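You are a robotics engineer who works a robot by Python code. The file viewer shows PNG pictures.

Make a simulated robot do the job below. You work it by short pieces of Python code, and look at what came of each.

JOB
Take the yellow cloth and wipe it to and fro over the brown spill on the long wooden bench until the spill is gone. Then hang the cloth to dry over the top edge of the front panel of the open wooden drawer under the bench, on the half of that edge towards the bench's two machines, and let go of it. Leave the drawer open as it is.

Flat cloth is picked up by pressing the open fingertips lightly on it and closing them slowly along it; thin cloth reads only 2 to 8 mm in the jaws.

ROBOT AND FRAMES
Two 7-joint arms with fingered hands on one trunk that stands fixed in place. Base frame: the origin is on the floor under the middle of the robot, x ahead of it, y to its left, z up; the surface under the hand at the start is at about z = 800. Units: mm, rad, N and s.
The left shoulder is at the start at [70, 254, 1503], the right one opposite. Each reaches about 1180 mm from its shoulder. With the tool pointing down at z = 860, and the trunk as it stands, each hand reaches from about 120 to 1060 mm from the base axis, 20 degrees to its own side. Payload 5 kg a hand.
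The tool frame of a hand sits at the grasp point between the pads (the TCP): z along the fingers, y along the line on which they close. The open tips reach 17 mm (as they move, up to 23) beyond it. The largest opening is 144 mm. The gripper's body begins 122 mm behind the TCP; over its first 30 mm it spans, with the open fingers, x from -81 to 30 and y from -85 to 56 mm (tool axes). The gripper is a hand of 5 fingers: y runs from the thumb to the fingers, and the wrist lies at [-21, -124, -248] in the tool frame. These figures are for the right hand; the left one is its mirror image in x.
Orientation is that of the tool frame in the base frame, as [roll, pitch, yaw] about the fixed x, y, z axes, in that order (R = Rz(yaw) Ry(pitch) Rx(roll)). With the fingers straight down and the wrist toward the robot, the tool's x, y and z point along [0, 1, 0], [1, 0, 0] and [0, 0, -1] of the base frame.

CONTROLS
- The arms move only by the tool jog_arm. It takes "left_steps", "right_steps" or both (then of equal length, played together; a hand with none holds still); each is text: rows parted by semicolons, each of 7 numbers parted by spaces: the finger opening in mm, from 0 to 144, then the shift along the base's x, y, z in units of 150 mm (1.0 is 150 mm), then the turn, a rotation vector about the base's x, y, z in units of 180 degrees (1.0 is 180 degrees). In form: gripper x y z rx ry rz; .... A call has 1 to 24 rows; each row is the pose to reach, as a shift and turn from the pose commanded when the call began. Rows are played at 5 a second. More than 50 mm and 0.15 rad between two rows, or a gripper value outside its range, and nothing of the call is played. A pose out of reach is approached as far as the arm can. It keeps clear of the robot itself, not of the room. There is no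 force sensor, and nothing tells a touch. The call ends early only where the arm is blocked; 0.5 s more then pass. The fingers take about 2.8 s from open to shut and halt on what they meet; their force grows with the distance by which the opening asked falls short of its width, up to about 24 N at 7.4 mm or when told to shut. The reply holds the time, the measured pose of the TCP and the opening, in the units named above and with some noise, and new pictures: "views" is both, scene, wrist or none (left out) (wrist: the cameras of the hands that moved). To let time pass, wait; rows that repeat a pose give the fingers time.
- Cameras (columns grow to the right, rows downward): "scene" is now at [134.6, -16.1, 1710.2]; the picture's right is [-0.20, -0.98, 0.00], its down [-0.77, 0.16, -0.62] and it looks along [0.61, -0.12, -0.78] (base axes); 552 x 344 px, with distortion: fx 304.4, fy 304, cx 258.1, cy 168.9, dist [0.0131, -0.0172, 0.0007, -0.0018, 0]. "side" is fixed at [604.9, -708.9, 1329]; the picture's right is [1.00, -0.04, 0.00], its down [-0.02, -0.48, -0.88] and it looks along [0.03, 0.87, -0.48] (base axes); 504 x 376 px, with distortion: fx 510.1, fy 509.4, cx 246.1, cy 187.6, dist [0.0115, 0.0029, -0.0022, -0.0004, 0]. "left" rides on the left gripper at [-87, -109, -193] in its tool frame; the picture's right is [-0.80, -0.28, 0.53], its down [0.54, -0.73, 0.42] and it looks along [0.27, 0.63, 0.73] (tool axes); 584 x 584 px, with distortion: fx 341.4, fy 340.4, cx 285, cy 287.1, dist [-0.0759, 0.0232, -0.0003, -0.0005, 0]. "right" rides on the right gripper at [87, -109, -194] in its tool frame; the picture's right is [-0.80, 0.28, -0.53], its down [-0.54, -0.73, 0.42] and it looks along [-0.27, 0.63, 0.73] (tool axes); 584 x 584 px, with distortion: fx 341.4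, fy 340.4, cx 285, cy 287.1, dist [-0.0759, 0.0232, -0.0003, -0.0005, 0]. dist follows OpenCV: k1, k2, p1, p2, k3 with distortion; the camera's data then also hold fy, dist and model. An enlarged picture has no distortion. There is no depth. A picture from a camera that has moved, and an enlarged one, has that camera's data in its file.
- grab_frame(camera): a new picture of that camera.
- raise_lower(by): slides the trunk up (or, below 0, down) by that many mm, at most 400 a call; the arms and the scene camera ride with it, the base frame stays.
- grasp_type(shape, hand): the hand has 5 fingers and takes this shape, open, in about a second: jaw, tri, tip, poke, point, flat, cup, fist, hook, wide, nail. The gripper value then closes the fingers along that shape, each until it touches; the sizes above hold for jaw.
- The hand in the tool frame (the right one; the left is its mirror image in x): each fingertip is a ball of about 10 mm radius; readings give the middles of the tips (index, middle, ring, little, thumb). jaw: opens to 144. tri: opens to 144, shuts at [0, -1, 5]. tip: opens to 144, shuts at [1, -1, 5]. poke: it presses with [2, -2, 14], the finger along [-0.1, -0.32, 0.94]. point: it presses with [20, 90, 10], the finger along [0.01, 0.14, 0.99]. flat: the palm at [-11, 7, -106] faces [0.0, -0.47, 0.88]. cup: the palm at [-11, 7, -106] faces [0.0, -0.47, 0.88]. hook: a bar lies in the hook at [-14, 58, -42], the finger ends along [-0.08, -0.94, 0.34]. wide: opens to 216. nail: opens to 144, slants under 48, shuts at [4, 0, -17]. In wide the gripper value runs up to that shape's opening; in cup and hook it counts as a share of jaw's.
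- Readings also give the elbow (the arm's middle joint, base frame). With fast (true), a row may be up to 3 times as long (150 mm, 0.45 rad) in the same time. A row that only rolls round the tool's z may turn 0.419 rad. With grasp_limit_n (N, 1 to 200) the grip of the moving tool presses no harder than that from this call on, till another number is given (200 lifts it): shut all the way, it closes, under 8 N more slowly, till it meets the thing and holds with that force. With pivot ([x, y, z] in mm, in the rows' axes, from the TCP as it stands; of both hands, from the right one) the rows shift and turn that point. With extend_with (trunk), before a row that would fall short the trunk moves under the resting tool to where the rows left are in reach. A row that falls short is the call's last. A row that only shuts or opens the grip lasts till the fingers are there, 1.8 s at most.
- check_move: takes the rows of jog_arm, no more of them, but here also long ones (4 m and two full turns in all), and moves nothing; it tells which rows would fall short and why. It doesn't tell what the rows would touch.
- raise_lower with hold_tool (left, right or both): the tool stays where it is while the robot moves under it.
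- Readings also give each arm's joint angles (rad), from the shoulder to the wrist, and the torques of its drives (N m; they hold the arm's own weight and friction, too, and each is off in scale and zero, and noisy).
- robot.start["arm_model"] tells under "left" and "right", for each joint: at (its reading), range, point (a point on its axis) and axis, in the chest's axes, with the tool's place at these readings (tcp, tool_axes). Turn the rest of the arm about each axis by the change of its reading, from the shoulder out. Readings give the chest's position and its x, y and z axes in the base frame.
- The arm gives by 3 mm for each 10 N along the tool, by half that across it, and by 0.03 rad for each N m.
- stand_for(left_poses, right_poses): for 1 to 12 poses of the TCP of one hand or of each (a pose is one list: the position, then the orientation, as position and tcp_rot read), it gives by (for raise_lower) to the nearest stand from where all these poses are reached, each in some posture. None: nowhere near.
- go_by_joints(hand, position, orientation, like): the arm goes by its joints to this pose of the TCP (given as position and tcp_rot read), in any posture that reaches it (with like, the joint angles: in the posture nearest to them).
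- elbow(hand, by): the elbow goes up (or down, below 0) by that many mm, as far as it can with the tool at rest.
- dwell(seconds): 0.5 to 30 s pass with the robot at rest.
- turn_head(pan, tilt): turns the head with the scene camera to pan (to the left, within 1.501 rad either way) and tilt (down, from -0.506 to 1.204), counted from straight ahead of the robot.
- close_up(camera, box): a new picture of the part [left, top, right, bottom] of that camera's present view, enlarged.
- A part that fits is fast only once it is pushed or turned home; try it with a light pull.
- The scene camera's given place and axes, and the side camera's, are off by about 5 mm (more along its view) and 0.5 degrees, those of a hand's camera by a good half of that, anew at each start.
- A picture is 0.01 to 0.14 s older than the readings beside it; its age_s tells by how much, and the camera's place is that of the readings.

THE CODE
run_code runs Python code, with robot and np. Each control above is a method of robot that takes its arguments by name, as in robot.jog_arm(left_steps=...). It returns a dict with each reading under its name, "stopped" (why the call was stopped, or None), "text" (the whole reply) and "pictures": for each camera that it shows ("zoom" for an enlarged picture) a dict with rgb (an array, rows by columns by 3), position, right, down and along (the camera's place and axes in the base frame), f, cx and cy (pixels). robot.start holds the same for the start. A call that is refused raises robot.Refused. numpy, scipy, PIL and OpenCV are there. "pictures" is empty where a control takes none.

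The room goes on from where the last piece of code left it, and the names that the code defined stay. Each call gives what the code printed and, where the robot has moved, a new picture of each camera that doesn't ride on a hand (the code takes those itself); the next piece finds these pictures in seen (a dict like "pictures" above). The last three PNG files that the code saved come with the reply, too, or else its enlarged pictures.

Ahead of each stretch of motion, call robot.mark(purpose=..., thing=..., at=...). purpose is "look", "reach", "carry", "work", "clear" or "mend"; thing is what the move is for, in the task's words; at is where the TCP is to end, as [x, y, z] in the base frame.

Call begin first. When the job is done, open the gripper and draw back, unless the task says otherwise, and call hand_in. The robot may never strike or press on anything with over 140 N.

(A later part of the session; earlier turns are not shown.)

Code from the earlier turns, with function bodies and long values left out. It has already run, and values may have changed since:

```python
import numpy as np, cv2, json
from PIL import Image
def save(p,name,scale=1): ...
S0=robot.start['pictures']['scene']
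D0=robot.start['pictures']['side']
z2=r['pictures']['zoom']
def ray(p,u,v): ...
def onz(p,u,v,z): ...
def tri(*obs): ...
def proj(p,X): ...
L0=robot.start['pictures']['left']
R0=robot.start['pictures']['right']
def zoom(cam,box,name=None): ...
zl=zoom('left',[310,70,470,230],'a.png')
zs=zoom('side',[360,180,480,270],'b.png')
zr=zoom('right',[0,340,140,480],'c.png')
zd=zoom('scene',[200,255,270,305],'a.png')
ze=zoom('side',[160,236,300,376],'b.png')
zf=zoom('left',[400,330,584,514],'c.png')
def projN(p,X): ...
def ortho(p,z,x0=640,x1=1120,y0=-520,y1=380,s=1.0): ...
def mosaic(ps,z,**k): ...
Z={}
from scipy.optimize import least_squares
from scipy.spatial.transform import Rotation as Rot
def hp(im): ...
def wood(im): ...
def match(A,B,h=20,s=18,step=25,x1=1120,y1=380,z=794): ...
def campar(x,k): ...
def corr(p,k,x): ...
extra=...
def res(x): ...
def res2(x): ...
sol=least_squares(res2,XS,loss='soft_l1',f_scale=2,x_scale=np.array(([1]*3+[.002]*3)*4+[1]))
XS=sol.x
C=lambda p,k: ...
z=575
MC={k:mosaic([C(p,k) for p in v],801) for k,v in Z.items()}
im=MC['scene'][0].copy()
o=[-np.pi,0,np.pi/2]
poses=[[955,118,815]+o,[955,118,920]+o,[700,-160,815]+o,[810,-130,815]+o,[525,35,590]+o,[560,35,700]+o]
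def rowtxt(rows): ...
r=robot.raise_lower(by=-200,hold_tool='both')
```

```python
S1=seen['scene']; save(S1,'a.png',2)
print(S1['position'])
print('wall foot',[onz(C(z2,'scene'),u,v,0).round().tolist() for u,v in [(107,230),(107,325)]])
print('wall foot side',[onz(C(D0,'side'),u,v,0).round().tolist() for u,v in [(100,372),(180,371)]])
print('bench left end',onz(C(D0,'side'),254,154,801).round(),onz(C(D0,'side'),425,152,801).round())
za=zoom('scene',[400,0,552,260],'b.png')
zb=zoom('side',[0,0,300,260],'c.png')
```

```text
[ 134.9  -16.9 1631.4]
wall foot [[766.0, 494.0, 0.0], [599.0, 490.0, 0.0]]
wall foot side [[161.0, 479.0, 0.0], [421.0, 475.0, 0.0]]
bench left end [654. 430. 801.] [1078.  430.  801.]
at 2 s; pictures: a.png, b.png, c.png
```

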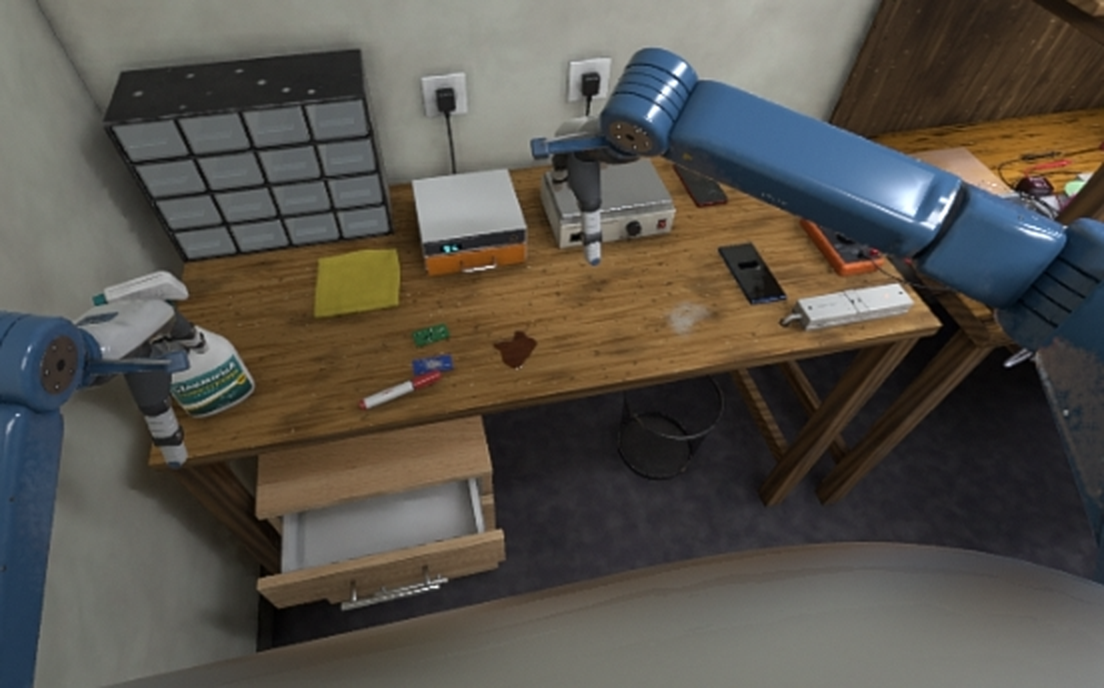

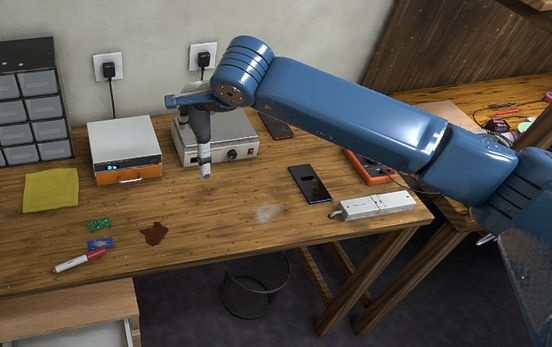

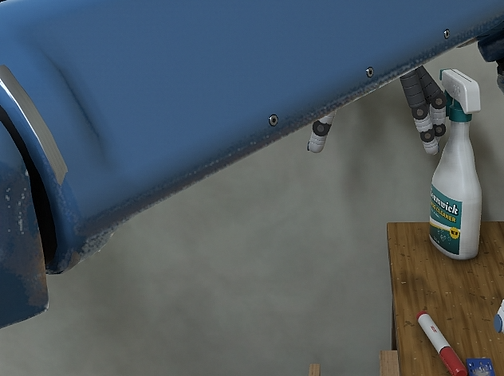

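```python
AM=robot.start['arm_model']
def fk(side,q,rd):
    m=AM[side]; R=np.eye(3); t=np.zeros(3); pts=[]; axs=[]
    for i in range(7):
        p=R@np.array(m['point'][i])+t; a=R@np.array(m['axis'][i]); a/=np.linalg.norm(a); pts.append(p); axs.append(a)
        Ri=Rot.from_rotvec(a*(q[i]-m['at'][i])).as_matrix(); R=Ri@R; t=Ri@(t-p)+p
    A=np.array(rd['chest axes']).T; c=np.array(rd['chest position'])
    return np.array([A@p+c for p in pts]), np.array([A@a for a in axs]), A@(R@np.array(m['tcp'])+t)+c, A@R@np.array(m['tool_axes']).T
pts,axs,tcp,TA=fk('left',r['left_joint angles'],r); print(pts.round(),tcp.round())
sh,el,wr=pts[1],pts[3],pts[5]; a=(wr-sh)/np.linalg.norm(wr-sh)
for d in (-20,-15,-10,-5,0,5,10,15,20):
    print(d,(sh+Rot.from_rotvec(a*np.radians(d)).apply(el-sh)).round())
```

```text
[[  70.  170. 1425.]
 [  70.  252. 1425.]
 [  83.  306. 1296.]
 [ 149.  429.  998.]
 [ 276.  401. 1057.]
 [ 495.  321. 1236.]
 [ 528.  322. 1192.]] [620. 301. 988.]
-20 [156. 300. 966.]
-15 [152. 333. 970.]
-10 [150. 366. 977.]
-5 [149. 398. 986.]
0 [149. 429. 998.]
5 [ 150.  459. 1012.]
10 [ 153.  489. 1029.]
15 [ 157.  516. 1047.]
20 [ 162.  542. 1068.]
at 2 s; pictures: none, as the robot has not moved
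```

```python
robot.mark(purpose='mend',thing='left elbow, away from the wall',at=[626,301,983])
r=robot.elbow(hand='left',by=-20); print(r['text'])
```

```text
time: 3.2
left_position: [626.5, 301.6, 983.2]
left_tcp_rot: [-3.141, -0.001, 1.571]
left_grip_width: 143.5
left_shape: jaw
left_fingertips: [[-8.6, 81.2, 5.8], [16.3, 81.9, 6.3], [39.1, 82.8, 0.1], [60.7, 79.9, -25.1], [-0.1, -83.5, 2.6]]
left_joint angles: [0.101, 0.284, 0.003, 2.203, 0.244, -1.635, 0.164]
left_joint torques: [19.36, 6.28, 6.75, 14.99, -0.73, 2.14, 0.06]
left_elbow: [151.7, 383.0, 981.4]
right_position: [794.4, -249.3, 1036.7]
right_tcp_rot: [-3.139, -0.001, 1.569]
right_grip_width: 143.9
right_shape: jaw
right_fingertips: [[8.8, 81.3, 5.0], [-16.6, 82.2, 5.7], [-39.4, 81.7, 0.4], [-60.3, 80.0, -27.4], [0.1, -83.1, 2.9]]
right_joint angles: [0.974, 0.824, -1.068, 1.817, -2.445, 1.281, -2.232]
right_joint torques: [36.79, 13.98, 20.33, 2.28, -1.88, -1.04, 0.12]
right_elbow: [361.5, -576.2, 1246.3]
trunk travel left (down, up): [-521.0, 419.0]
chest position: [5.4, 0.0, 1424.0]
chest axes: [[1.0, 0.0, -0.0048], [0.0, 1.0, 0.0003], [0.0048, -0.0003, 1.0]]
head pan, tilt: [-0.201, 0.895]
at 3 s; pictures: scene, side
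```

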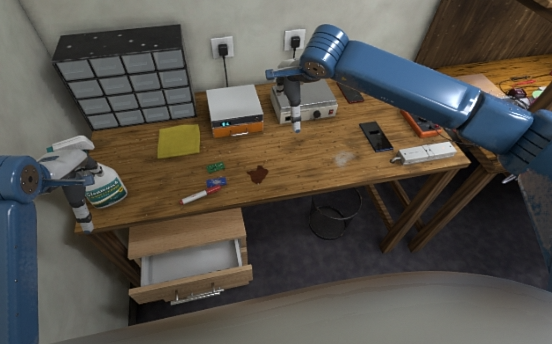

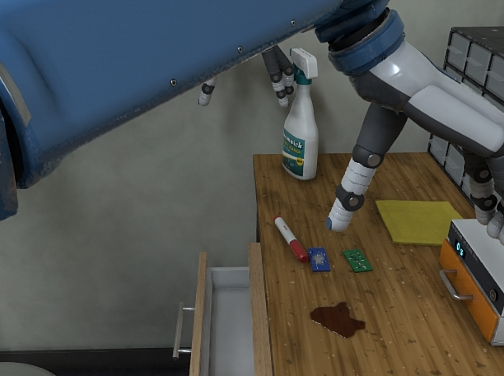

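```python
robot.mark(purpose='reach',thing='yellow cloth',at=[953,120,822])
r=robot.raise_lower(by=-80,hold_tool='left'); print(r['text'])
p=np.array(r['right_position'])
d=np.array([953,120,815])-p
print(robot.check_move(right_steps=rowtxt([[60,d[0]-20,d[1]-60,-5,0,0,-0.04],[60,d[0],d[1],-80,0,0,-0.04],[60,d[0],d[1],d[2],0,0,-0.04]]))['text'])
```

```text
time: 5.2
left_position: [626.4, 301.4, 983.3]
left_tcp_rot: [3.141, -0.002, 1.57]
left_grip_width: 143.5
left_shape: jaw
left_fingertips: [[-8.6, 81.2, 5.8], [16.3, 81.9, 6.3], [39.1, 82.8, 0.1], [60.7, 79.9, -25.1], [-0.1, -83.5, 2.6]]
left_joint angles: [0.232, 0.297, 0.014, 2.271, 0.286, -1.827, 0.185]
left_joint torques: [20.71, 6.97, 6.57, 12.3, -0.7, 2.27, -0.03]
left_elbow: [209.2, 391.4, 918.7]
right_position: [793.8, -247.6, 958.4]
right_tcp_rot: [-3.139, -0.001, 1.57]
right_grip_width: 143.9
right_shape: jaw
right_fingertips: [[8.8, 81.3, 5.0], [-16.6, 82.2, 5.7], [-39.4, 81.7, 0.4], [-60.3, 80.0, -27.4], [0.1, -83.1, 2.9]]
right_joint angles: [0.97, 0.822, -1.066, 1.815, -2.447, 1.281, -2.232]
right_joint torques: [37.1, 12.72, 20.85, 2.24, -1.95, -1.09, 0.14]
right_elbow: [361.7, -577.6, 1165.5]
trunk travel left (down, up): [-441.0, 499.0]
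chest position: [6.9, -0.3, 1345.0]
chest axes: [[1.0, 0.0, -0.0049], [0.0, 1.0, 0.0004], [0.0049, -0.0004, 1.0]]
head pan, tilt: [-0.201, 0.895]
every row is in reach
right fingertips at the last pose, as now bent (base frame): [[1034.0, 125.0, 810.0], [1034.0, 100.0, 809.0], [1034.0, 77.0, 815.0], [1030.0, 55.0, 842.0], [870.0, 123.0, 812.0]]
at 5 s; pictures: scene, side
```

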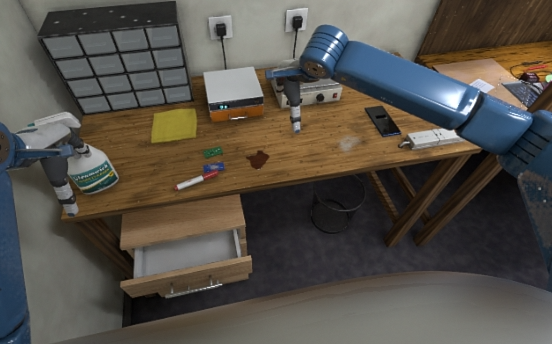

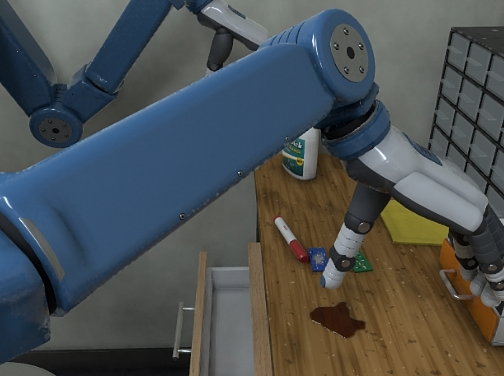

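```python
RD=np.array([[0,1,0],[1,0,0],[0,0,-1.]]).T
CMD=dict(p=np.array(r['right_position'],float),R=Rot.from_euler('xyz',r['right_tcp_rot']).as_matrix(),g=144.)
LOG=[]
def play(rows,views=None,**kw):
    # rows: (grip, absolute position, absolute rotation matrix)
    rel=[[g,*(np.array(p)-CMD['p']),*Rot.from_matrix(R@CMD['R'].T).as_rotvec()] for g,p,R in rows]
    if views: kw['views']=views
    r=robot.jog_arm(right_steps=rowtxt(rel),**kw)
    if r['stopped']:
        print('STOPPED',r['stopped']); CMD.update(p=np.array(r['right_position'],float),R=Rot.from_euler('xyz',r['right_tcp_rot']).as_matrix())
    else: CMD.update(p=np.array(rows[-1][1],float),R=rows[-1][2],g=rows[-1][0])
    LOG.append((dict(CMD),{k:v for k,v in r.items() if k!='pictures'}))
    return r
def ori(yaw=0,pitch=0,roll=0): return Rot.from_euler('xyz',[roll,pitch,yaw]).as_matrix()@RD
def bez(P,n,g1=None,R1=None,ease=True):
    P=[CMD['p']]+[np.array(p,float) for p in P]
    def at(t):
        Q=P
        while len(Q)>1: Q=[(1-t)*a+t*b for a,b in zip(Q[:-1],Q[1:])]
        return Q[0]
    pts=np.array([at(t) for t in np.linspace(0,1,400)]); s=np.r_[0,np.cumsum(np.linalg.norm(np.diff(pts,axis=0),axis=1))]
    v=np.ones(n)
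    if ease: v=np.minimum(1,np.minimum(np.arange(1,n+1),np.arange(n,0,-1))/3.)
    u=np.cumsum(v)/v.sum()
    g1=CMD['g'] if g1 is None else g1; R1=CMD['R'] if R1 is None else R1
    w=Rot.from_matrix(R1@CMD['R'].T).as_rotvec()
    return [(CMD['g']+(g1-CMD['g'])*k,np.array([np.interp(k*s[-1],s,pts[:,i]) for i in range(3)]),Rot.from_rotvec(w*k).as_matrix()@CMD['R']) for k in u]
def tips(r):
    R=Rot.from_euler('xyz',r['right_tcp_rot']).as_matrix()
    return (np.array(r['right_fingertips'])@R.T+r['right_position']).round(1)
def show(r):
    print('t',r['time'],'pos',r['right_position'],'cmd',CMD['p'].round(1),'rot',r['right_tcp_rot'],'w',r['right_grip_width'])
    print(' tips',r['right_fingertips']); print(' tips base',tips(r).tolist()); print(' tq',r['right_joint torques'],'q',r['right_joint angles']); print(' elbows',r['right_elbow'],r['left_elbow'],'chest',r['chest position'])
rows=bez([[860,-20,965],[953,120,985],[953,120,862]],14,g1=64,R1=ori(-0.04,-0.025))
for g,p,R in rows: print(round(g),p.round())
```

```text
142 [ 797. -235.  959.]
137 [ 805. -211.  960.]
131 [ 817. -175.  961.]
124 [ 829. -140.  962.]
117 [ 843. -104.  963.]
111 [857. -69. 964.]
104 [872. -34. 963.]
97 [888.   0. 961.]
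91 [904.  34. 957.]
84 [922.  66. 947.]
77 [938.  95. 929.]
71 [949. 114. 899.]
66 [953. 119. 875.]
64 [953. 120. 862.]
at 5 s; pictures: none, as the robot has not moved
```

```python
r=play(rows,views='wrist'); show(r)
W1=r['pictures']['right']; save(W1,'a.png',1.5)
```

```text
t 9.3 pos [954.2, 120.3, 861.5] cmd [953. 120. 862.] rot [3.114, 0.0, 1.531] w 63.6
 tips [[8.3, 42.3, 6.3], [-14.4, 42.0, 4.9], [-39.0, 42.6, -0.6], [-59.5, 46.0, -17.6], [0.4, -43.3, 3.8]]
 tips base [[997.0, 126.9, 856.4], [995.7, 104.2, 857.8], [995.2, 79.6, 863.3], [997.3, 59.0, 880.4], [911.1, 122.4, 856.5]]
 tq [49.85, -0.04, 14.91, -0.37, -1.87, -0.57, 0.31] q [1.241, -0.054, -1.51, 0.778, -2.47, 1.012, -2.021]
 elbows [511.0, -195.1, 1196.8] [209.2, 391.4, 918.7] chest [7.9, 1.8, 1345.5]
at 9 s; pictures: scene, side, a.png
```

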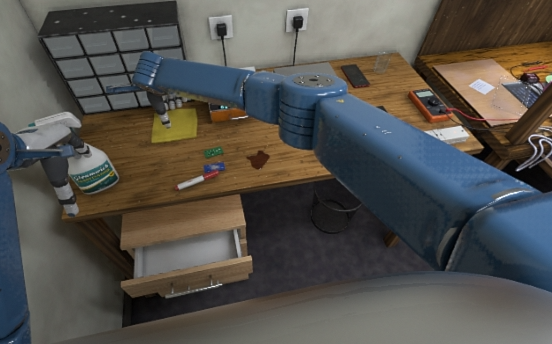

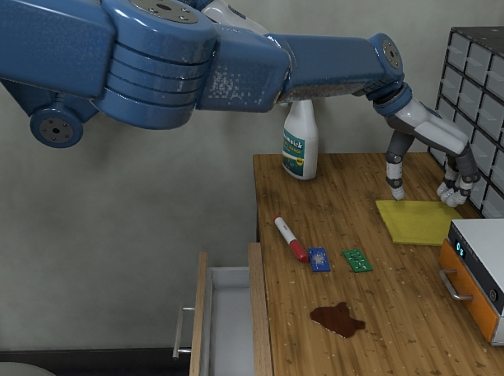

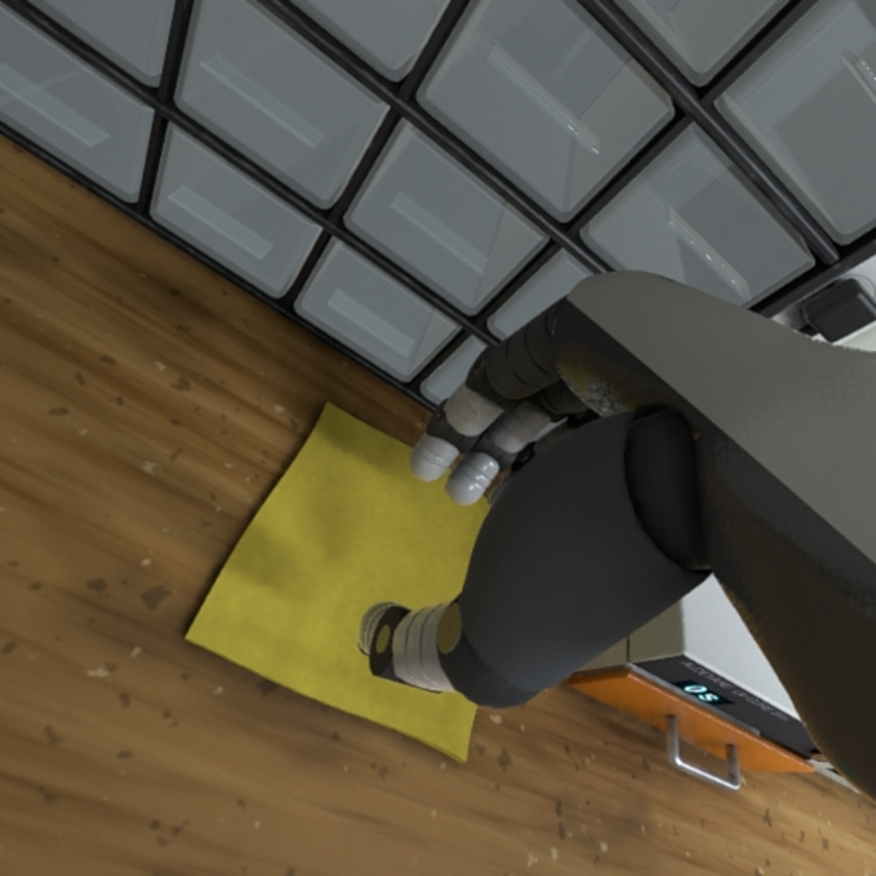

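```python
print('nl',tri((C(W1,'right'),187/1.5,637/1.5),(C(zl,'left'),184,477),(C(zs,'side'),65,86)))
print('fl',tri((C(W1,'right'),328/1.5,403/1.5),(C(zl,'left'),73,305),(C(zs,'side'),369,90)))
print('nr',tri((C(W1,'right'),465/1.5,757/1.5),(C(zl,'left'),509,250),(C(zs,'side'),140,256)))
ZW=[zoom('right',[x,y,x+292,y+292]) for x in (0,292) for y in (292,)]+[zoom('right',[0,80,292,372])]
for z in (797,801,805):
    A=mosaic([C(p,'right') for p in ZW],z)
    for k in ('right','left','scene'):
        B=mosaic([C(p,k) for p in Z[k]],z)
        m=match(A,B,z=z,step=15)
        if len(m): print(z,k,len(m),np.median(m[:,1]-m[:,0],0).round(1),m[:,0].mean(0).round())
zt=zoom('side',[360,150,490,250],'a.png')
for t in tips(r): print(proj(C(zt,'side'),t).round())
```

```text
nl (array([891.8, 187.4, 806.1]), [0.3, 0.2, 0.3])
fl (array([1038.7,  179.5,  805.8]), [0.5, 0.3, 0.5])
nr (array([888.1,  40.7, 807.3]), [1.2, 0.5, 1.4])
797 right 30 [2.  6.7 0. ] [ 918. -154.  797.]
797 left 81 [3.1 0.2 0. ] [954. 173. 797.]
797 scene 90 [2.1 1.2 0. ] [951. 134. 797.]
801 right 29 [0.9 1.  0. ] [ 919. -157.  801.]
801 left 76 [0.3 0.4 0. ] [958. 176. 801.]
801 scene 85 [0.3 0.5 0. ] [954. 137. 801.]
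805 right 26 [-0.2 -4.7  0. ] [ 918. -154.  805.]
805 left 72 [-2.4  0.5  0. ] [957. 177. 805.]
805 scene 82 [-1.3 -0.4  0. ] [952. 138. 805.]
[315. 161.]
[329. 181.]
[350. 197.]
[378. 188.]
[149. 168.]
at 9 s; pictures: a.png
```

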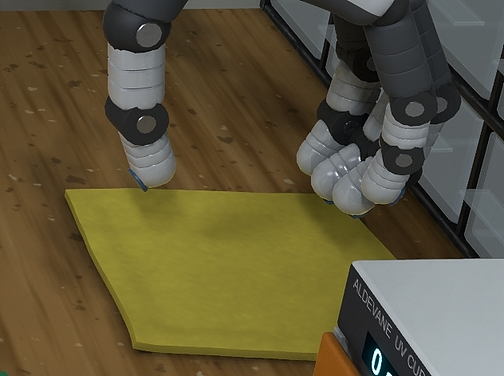

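```python
R1=CMD['R']
rows=[(64,[953.5,117,848],R1),(64,[954,115,835],R1),(64,[954,114,826],R1),(64,[954,114,822],R1),(64,[954,114,819.5],R1)]
r=play(rows,views='wrist'); show(r)
zt=zoom('side',[360,150,490,250],'a.png'); zw=zoom('right',[100,230,400,530],'b.png')
```

```text
t 10.7 pos [954.3, 114.0, 819.6] cmd [954.  114.  819.5] rot [3.115, -0.005, 1.531] w 63.6
 tips [[8.3, 42.3, 6.3], [-14.4, 42.0, 4.9], [-39.0, 42.6, -0.6], [-59.5, 46.0, -17.6], [0.4, -43.3, 3.8]]
 tips base [[997.1, 120.6, 814.5], [995.8, 98.0, 815.7], [995.3, 73.3, 821.1], [997.4, 52.6, 838.1], [911.2, 116.1, 814.7]]
 tq [46.82, -0.61, 11.6, -0.77, -1.6, -0.31, 0.11] q [1.203, -0.077, -1.531, 0.702, -2.478, 0.942, -2.026]
 elbows [502.7, -182.4, 1177.7] [207.4, 392.0, 919.4] chest [7.4, 1.9, 1345.6]
at 11 s; pictures: scene, side, a.png, b.png
```

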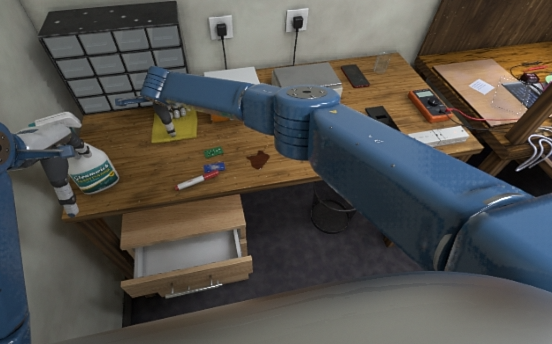

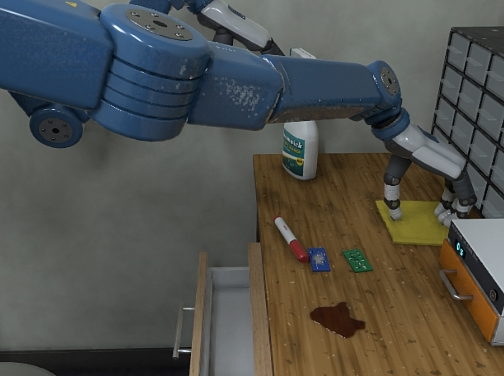

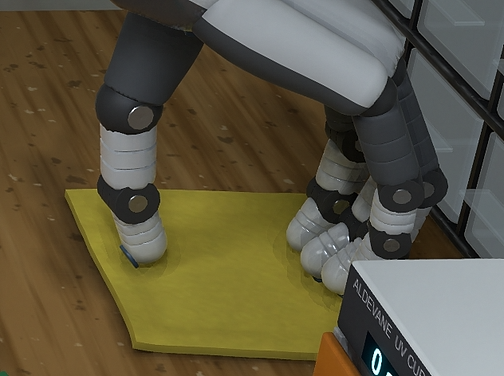

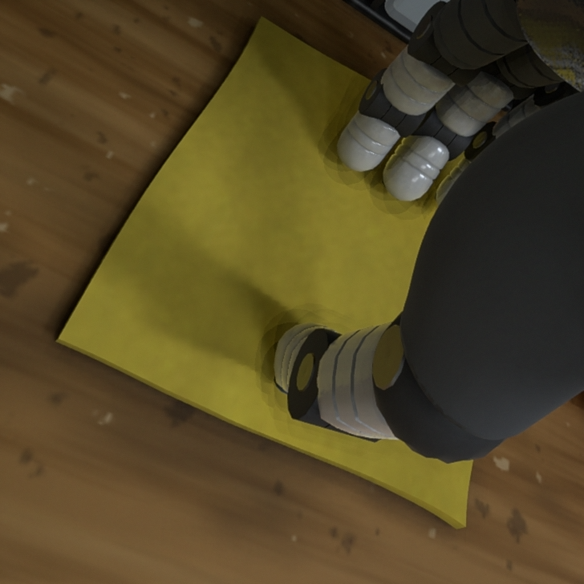

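```python
P=[954,114,817.5]
rows=[(64,P,R1)]+[(g,P,R1) for g in (60,55,50,45,40)]
r=play(rows); show(r)
zt=zoom('side',[360,150,490,250],'a.png'); zw=zoom('right',[100,230,400,530],'b.png')
```

```text
t 13.0 pos [955.5, 113.8, 820.1] cmd [954.  114.  817.5] rot [3.113, -0.004, 1.53] w 38.5
 tips [[8.2, 30.0, 5.8], [-15.2, 30.3, 4.9], [-39.0, 29.3, -0.3], [-61.5, 32.1, -17.0], [-0.4, -28.7, 4.1]]
 tips base [[986.0, 120.8, 815.2], [985.3, 97.4, 816.0], [983.2, 73.6, 821.1], [984.6, 51.0, 837.8], [926.9, 114.6, 815.2]]
 tq [43.57, -0.42, 12.13, -0.86, -1.16, -0.01, -0.12] q [1.203, -0.077, -1.532, 0.7, -2.48, 0.939, -2.025]
 elbows [502.7, -182.4, 1177.7] [207.4, 392.0, 919.4] chest [7.9, 1.4, 1345.4]
at 13 s; pictures: scene, side, a.png, b.png
```

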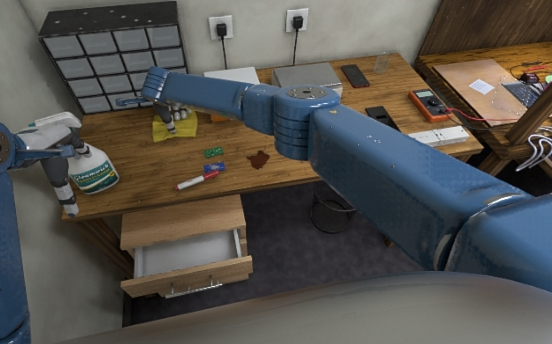

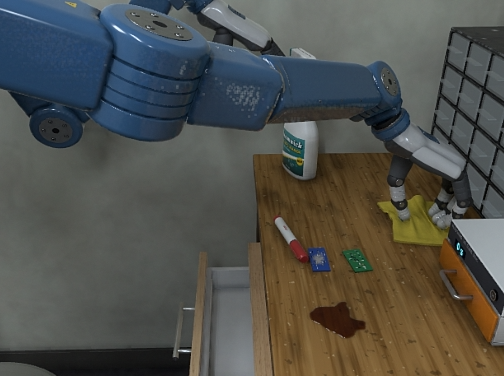

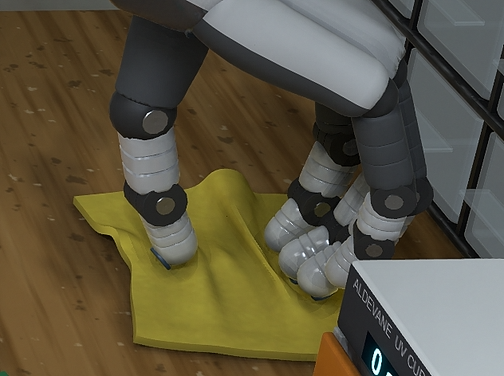

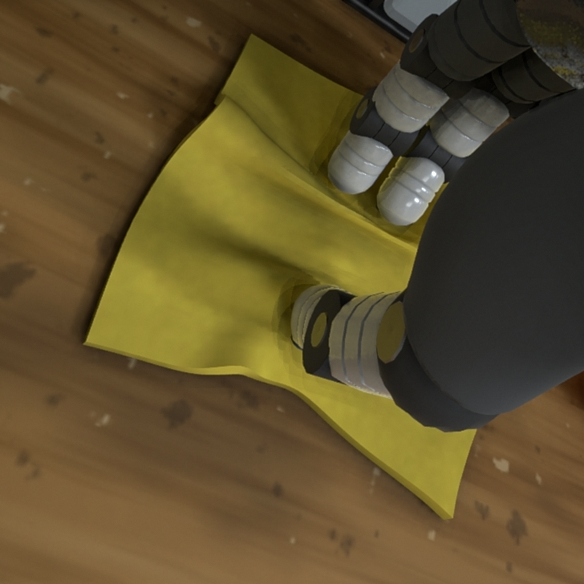

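```python
P=[954,114,818]
rows=[(g,P,R1) for g in (35,30,25,20,15,10,5,0)]
r=play(rows); show(r)
zt=zoom('side',[360,150,490,250],'a.png'); zw=zoom('right',[100,230,400,530],'b.png'); zl2=zoom('left',[310,70,470,230],'c.png')
```

```text
t 15.7 pos [954.3, 112.6, 818.1] cmd [954. 114. 818.] rot [3.112, -0.004, 1.53] w 11.9
 tips [[7.6, 15.8, 5.3], [-15.5, 14.0, 4.1], [-39.3, 13.2, -0.1], [-60.0, 15.0, -17.2], [0.6, -5.2, -1.2]]
 tips base [[970.5, 119.6, 813.3], [967.8, 96.6, 814.4], [965.9, 72.8, 818.4], [966.3, 52.0, 835.5], [949.1, 113.4, 819.1]]
 tq [44.8, -1.55, 11.46, -1.12, -1.15, -0.34, 0.15] q [1.201, -0.072, -1.534, 0.709, -2.484, 0.941, -2.018]
 elbows [502.8, -182.6, 1178.6] [207.4, 392.0, 919.4] chest [8.0, 1.4, 1345.3]
at 16 s; pictures: scene, side, a.png, b.png, c.png
```

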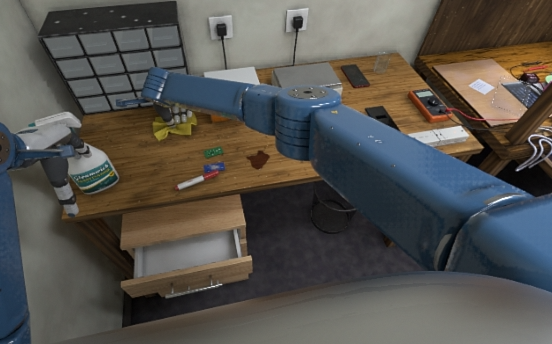

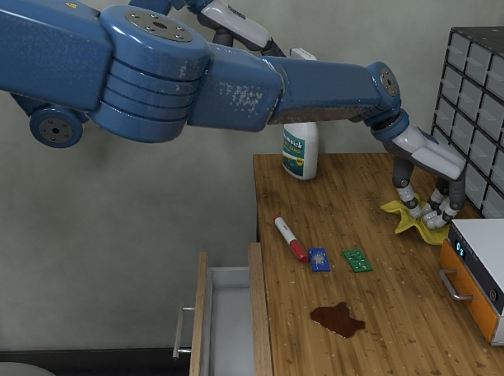

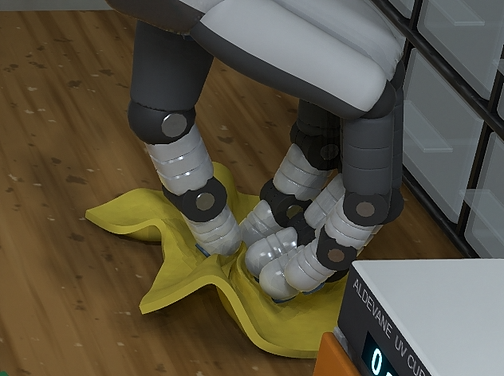

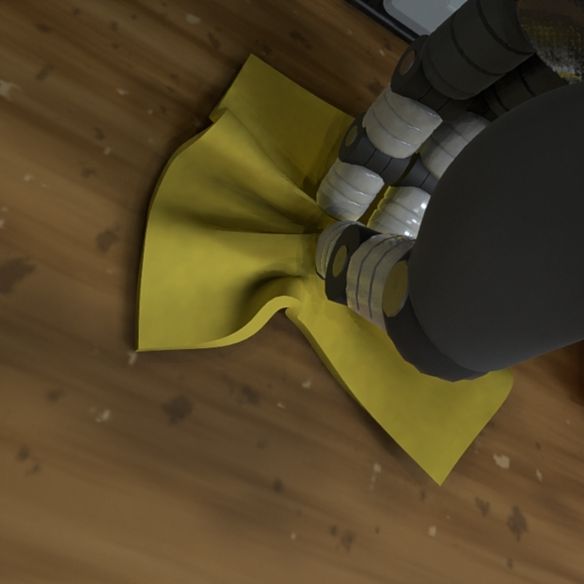

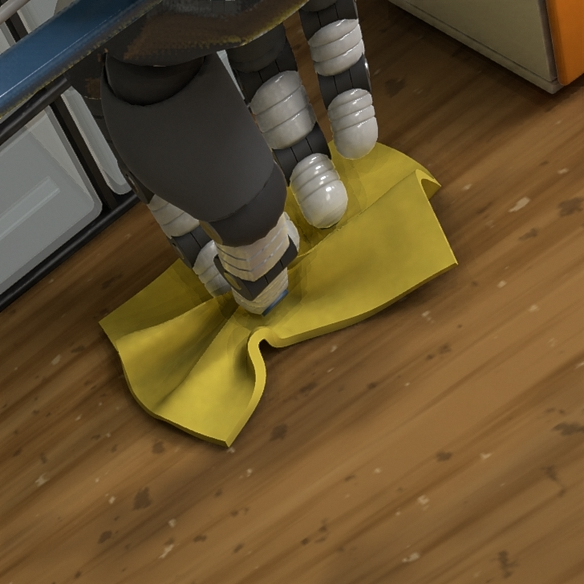

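```python
a=zoom('side',[390,195,460,247],'a.png'); b=zoom('right',[220,300,330,410],'b.png'); c=zoom('scene',[140,100,210,144],'c.png')
```

```text
at 16 s; pictures: a.png, b.png, c.png
```

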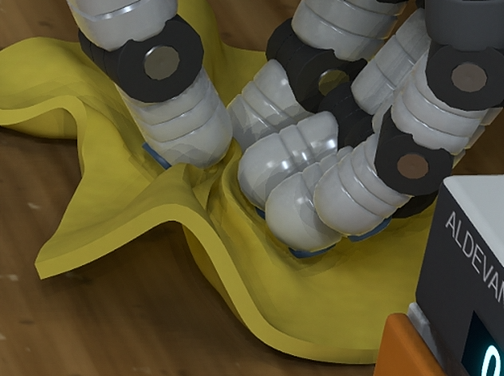

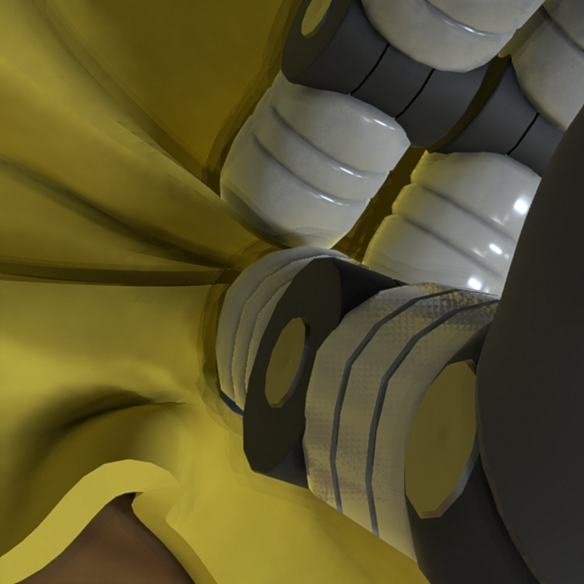

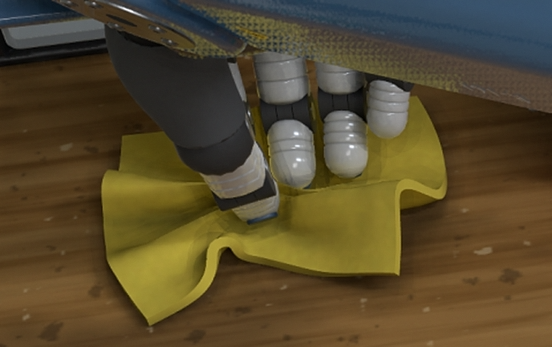

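```python
robot.mark(purpose='carry',thing='yellow cloth',at=[750,-150,822])
rows=[(0,p,R1) for p in ([954,114,823],[953,114,833],[951,114,848],[947,113,866],[941,112,884],[936,110,895])]
r=play(rows); show(r)
zt=zoom('side',[340,130,490,250],'a.png'); zw=zoom('right',[100,230,400,530],'b.png'); zl2=zoom('left',[280,40,480,240],'c.png')
```

```text
t 18.2 pos [937.3, 109.5, 895.4] cmd [936. 110. 895.] rot [3.113, -0.002, 1.53] w 4.5
 tips [[8.9, 14.4, 5.7], [-14.6, 11.7, 5.3], [-39.0, 8.2, -0.2], [-60.9, 10.9, -17.0], [1.2, -5.5, 2.5]]
 tips base [[952.2, 117.8, 890.1], [948.5, 94.4, 890.4], [943.9, 70.2, 895.8], [945.2, 48.2, 912.6], [931.9, 110.9, 892.7]]
 tq [49.97, 0.79, 16.2, 0.24, -2.2, -0.48, 0.19] q [1.279, 0.031, -1.525, 0.962, -2.454, 1.1, -1.965]
 elbows [518.5, -237.1, 1213.4] [207.4, 392.0, 919.4] chest [9.2, 2.4, 1344.5]
at 19 s; pictures: scene, side, a.png, b.png, c.png
```

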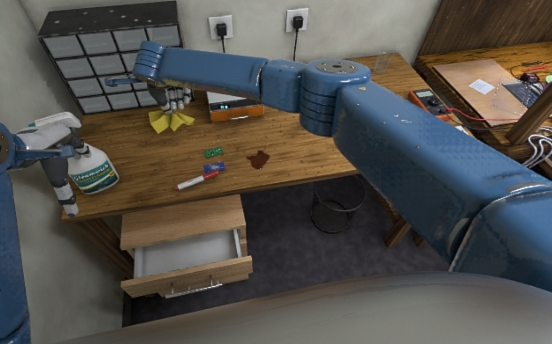

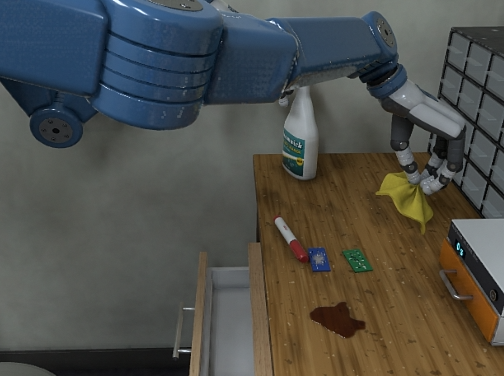

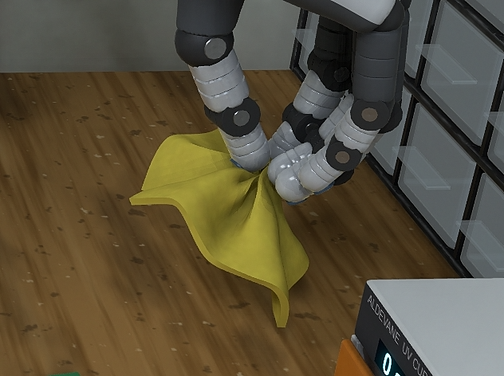

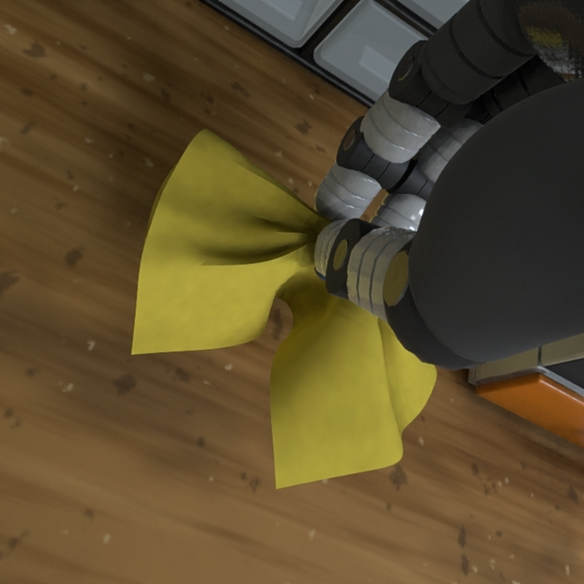

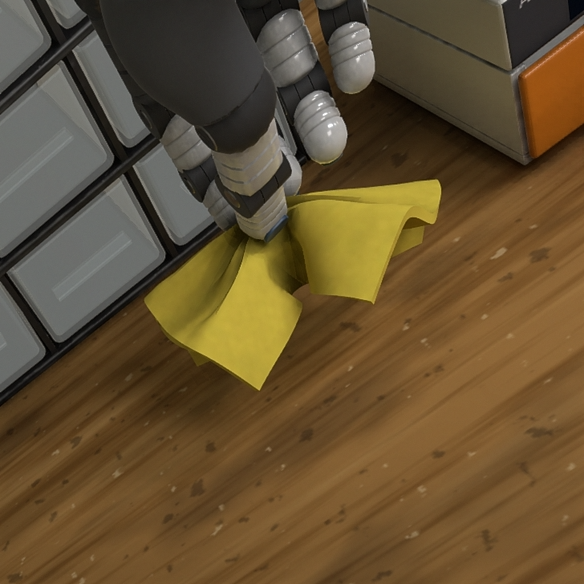

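```python
zs2=zoom('scene',[130,85,220,142],'a.png'); zt2=zoom('side',[365,165,455,237],'b.png')
print(tri((C(zw,'right'),132,354),(C(zl2,'left'),260,390),(C(zt,'side'),131,200)))
print(tri((C(zw,'right'),276,488),(C(zl2,'left'),374,303)))
print(tri((C(zw,'right'),205,129),(C(zl2,'left'),145,298)))
print(tri((C(zl2,'left'),421,243),(C(zt,'side'),281,326)))
print(tri((C(zl2,'left'),438,182),(C(zt,'side'),308,262)))
```

```text
(array([886.5, 157.1, 841.8]), [2.9, 2.7, 5.4])
(array([863.9, 101.5, 867.4]), [0.2, 0.2])
(array([962. , 175.4, 877.2]), [0.2, 0.2])
(array([941.3,  46.1, 815.9]), [2.4, 2.4])
(array([938.7,  36.4, 856.2]), [12.7, 12.7])
at 19 s; pictures: a.png, b.png
```

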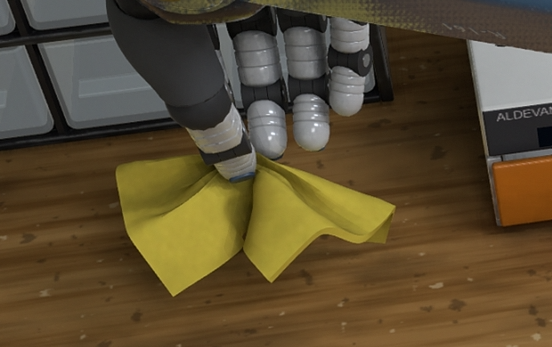

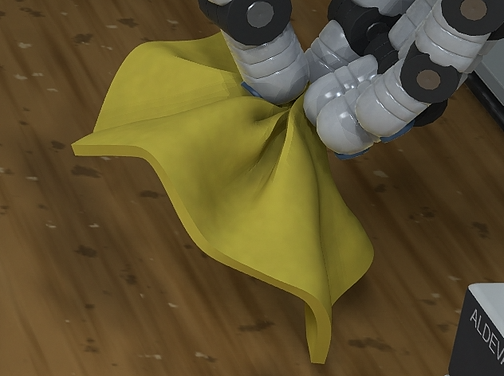

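```python
R2=ori(0,-0.025)
rows=bez([[840,100,925],[850,-20,915],[850,-160,925],[822,-152,886]],12,R1=R2)
rows[-2:]=[(0,rows[-2][1],R2),(0,[818,-152,882],R2)]
rows+=[(0,p,R2) for p in ([806,-152,868],[792,-152,855],[778,-152,844],[766,-152,835],[758,-152,829])]
for g,p,R in rows: print(np.round(p))
print(robot.check_move(right_steps=rowtxt([[g,*(np.array(p)-CMD['p']),*Rot.from_matrix(R@CMD['R'].T).as_rotvec()] for g,p,R in rows]))['text'])
```

```text
[926. 108. 898.]
[907. 101. 904.]
[883.  81. 911.]
[868.  53. 914.]
[859.  23. 916.]
[853.  -9. 917.]
[849. -41. 917.]
[846. -73. 915.]
[ 843. -104.  912.]
[ 837. -135.  905.]
[ 828. -151.  894.]
[ 818 -152  882]
[ 806 -152  868]
[ 792 -152  855]
[ 778 -152  844]
[ 766 -152  835]
[ 758 -152  829]
every row is in reach
right fingertips at the last pose, as now bent (base frame): [[773.0, -144.0, 823.0], [769.0, -168.0, 824.0], [766.0, -192.0, 829.0], [769.0, -214.0, 846.0], [753.0, -152.0, 827.0]]
at 19 s; pictures: scene, side
```

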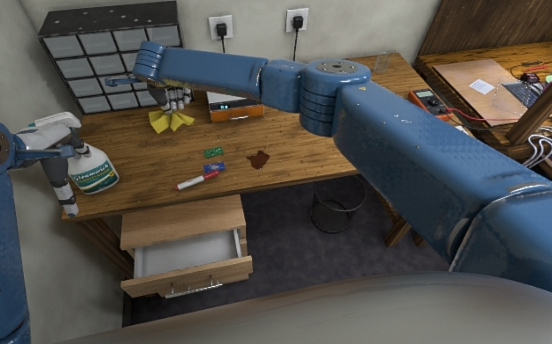

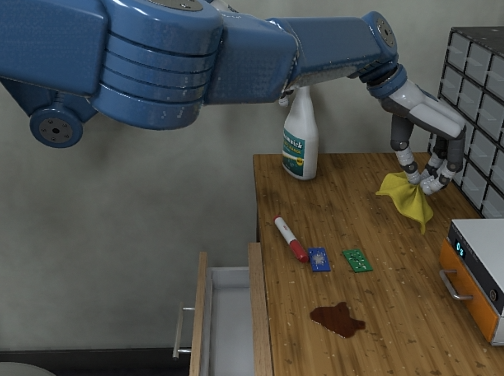

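```python
r=play(rows); show(r)
zt=zoom('side',[260,240,440,376],'a.png'); zw=zoom('right',[80,210,420,550],'b.png'); zs2=zoom('scene',[195,115,315,190],'c.png')
```

```text
t 23.6 pos [757.8, -151.5, 829.3] cmd [ 758. -152.  829.] rot [3.112, -0.002, 1.574] w 4.6
 tips [[8.9, 14.4, 5.7], [-15.9, 11.4, 5.2], [-39.1, 6.7, -0.2], [-60.9, 10.9, -17.0], [0.4, -5.5, 1.0]]
 tips base [[772.3, -142.5, 824.0], [769.4, -167.4, 824.4], [764.6, -190.6, 829.6], [768.4, -212.4, 846.5], [752.3, -151.1, 828.1]]
 tq [37.28, 8.96, 19.91, 1.69, -2.04, 0.14, 0.28] q [1.126, 0.724, -1.578, 1.798, -2.648, 1.119, -1.796]
 elbows [409.2, -536.5, 1178.4] [206.9, 392.3, 916.1] chest [6.4, 0.4, 1341.0]
at 24 s; pictures: scene, side, a.png, b.png, c.png
```

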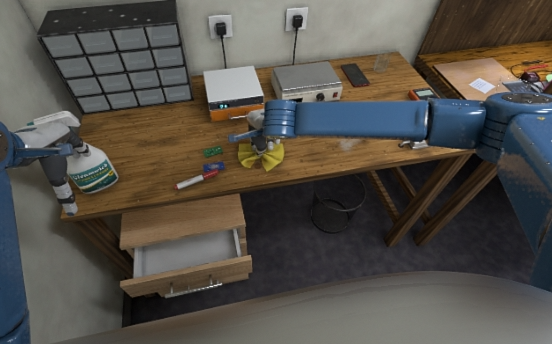

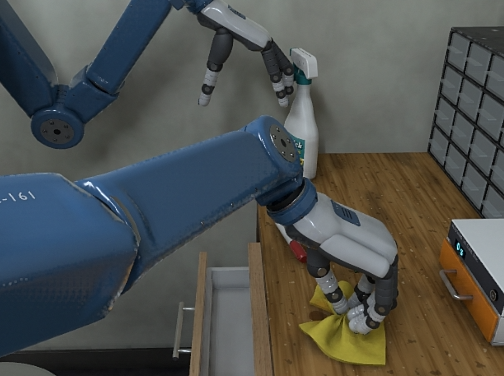

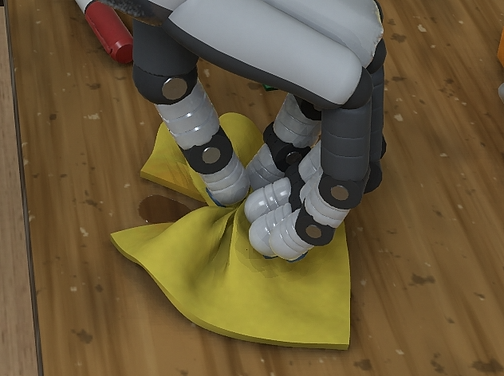

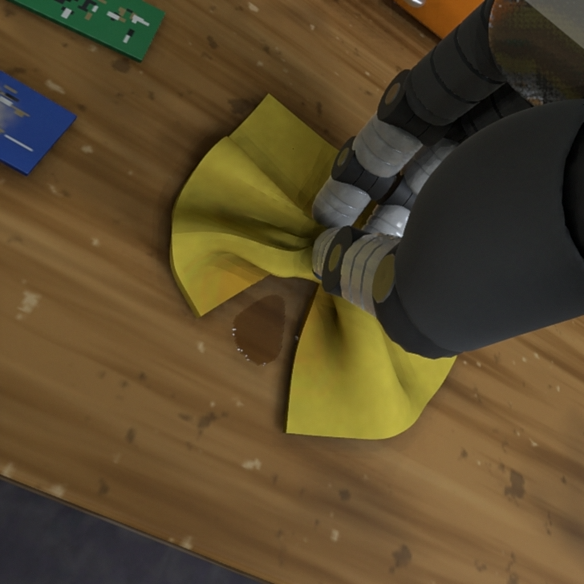

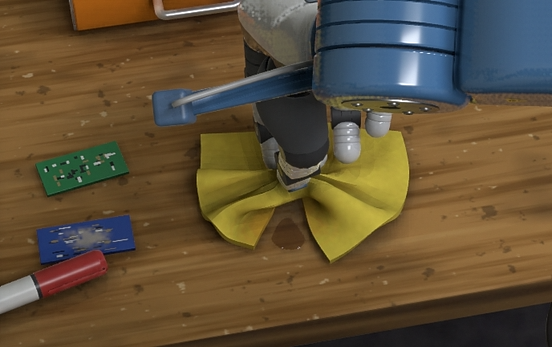

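```python
robot.mark(purpose='work',thing='brown spill',at=[815,-160,822])
def stroke(p0,p1,n):
    p0=np.array(p0,float); p1=np.array(p1,float)
    return [(0,p0+(p1-p0)*(1-np.cos(np.pi*k/n))/2,R2) for k in range(1,n+1)]
zz=821.5
rows=[(0,[750,-150,824],R2),(0,[732,-147,zz],R2),(0,[712,-144,zz],R2),(0,[703,-142,zz],R2)]
rows+=stroke([703,-142,zz],[800,-135,zz],6)+stroke([800,-135,zz],[703,-150,zz],6)+stroke([703,-150,zz],[815,-165,zz],7)
r=play(rows); show(r)
zt=zoom('side',[260,240,440,376],'a.png'); zw=zoom('right',[40,230,394,584],'b.png'); zs2=zoom('scene',[195,115,315,190],'c.png')
```

```text
t 28.5 pos [815.5, -163.9, 823.0] cmd [ 815.  -165.   821.5] rot [3.117, 0.0, 1.576] w 2.6
 tips [[8.3, 14.0, 5.7], [-15.7, 10.4, 3.5], [-39.1, 6.7, -0.2], [-60.9, 9.8, -16.4], [1.0, -4.9, 2.0]]
 tips base [[829.6, -155.5, 817.6], [826.1, -179.5, 819.8], [822.4, -203.0, 823.4], [825.2, -224.8, 839.6], [810.6, -162.9, 820.9]]
 tq [38.02, 10.02, 18.86, -0.97, -2.06, 0.06, 0.0] q [1.15, 0.67, -1.566, 1.623, -2.574, 1.03, -1.895]
 elbows [425.7, -519.7, 1183.7] [209.2, 392.8, 914.7] chest [6.4, -0.5, 1340.9]
at 28 s; pictures: scene, side, a.png, b.png, c.png
```

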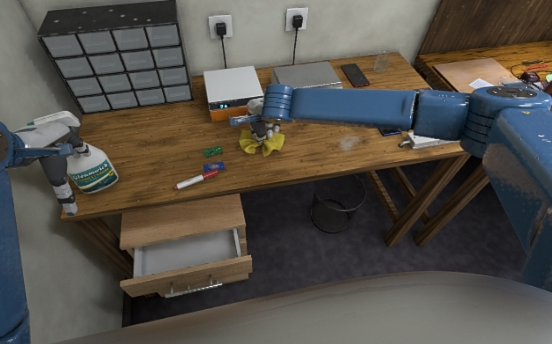

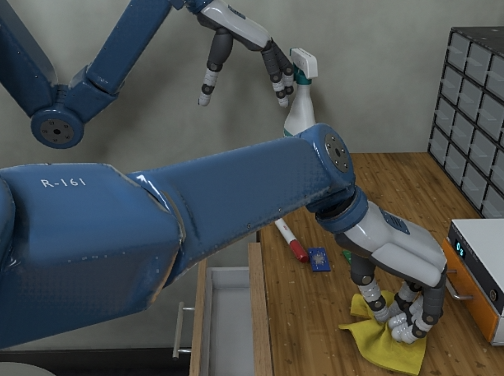

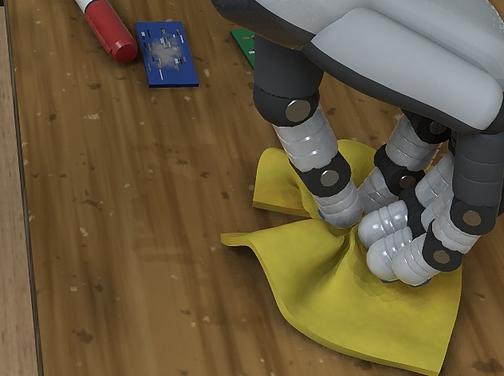

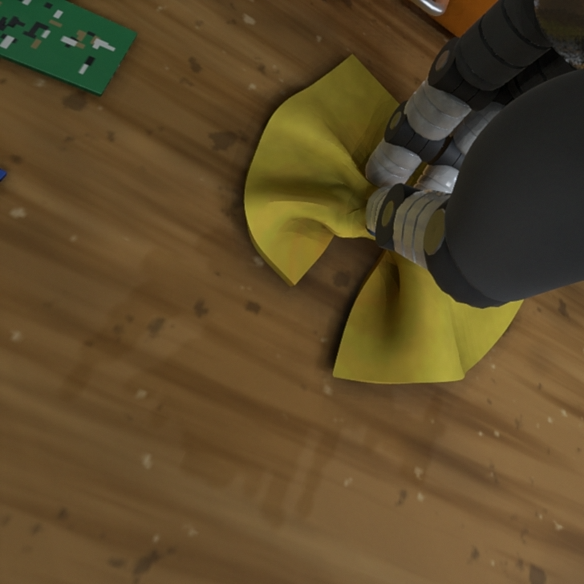

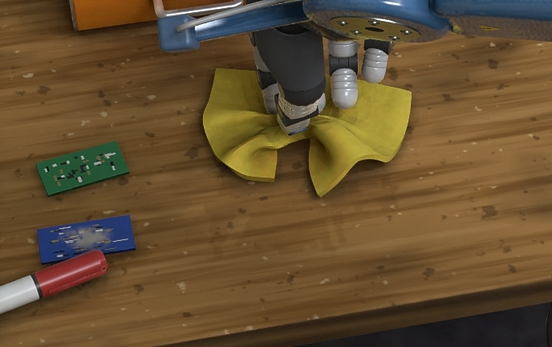

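```python
def resid(ps,k,name,ref=None):
    kw=dict(x0=640,x1=900,y0=-300,y1=0,s=0.5)
    A,ma=mosaic([C(p,k) for p in ps],801.5,**kw); B,mb=mosaic([C(p,'scene') for p in Z['scene']],801.5,**kw)
    a=cv2.GaussianBlur(A.astype(np.float32),(0,0),2)+3; b=cv2.GaussianBlur(B.astype(np.float32),(0,0),2)+3
    d=np.log(a/b); d=d[...,2]*0.5+d[...,1]*0.5-d[...,0]; d-=np.median(d[ma])
    l=np.log(a/b).mean(-1); l-=np.median(l[ma])
    D=np.clip(128+d*900,0,255).astype(np.uint8); D=np.dstack([D]*3)
    A2=np.clip((A.astype(float)-np.median(A[ma],0))*2.5+np.median(A[ma],0),0,255).astype(np.uint8)
    for im in (A2,D):
        for x in range(650,900,50): cv2.putText(im,str(x),(0,int((900-x)*2)+4),0,0.45,(255,255,0)); cv2.line(im,(30,int((900-x)*2)),(45,int((900-x)*2)),(255,255,0))
        for y in range(-250,0,50): cv2.putText(im,str(y),(int(-y*2)-20,515),0,0.45,(255,255,0)); cv2.line(im,(int(-y*2),490),(int(-y*2),502),(255,255,0))
    Image.fromarray(np.hstack([A2,D])).save(name)
resid([zs2],'scene','a.png'); resid([zw],'right','b.png')
```

```text
at 28 s; pictures: a.png, b.png
```

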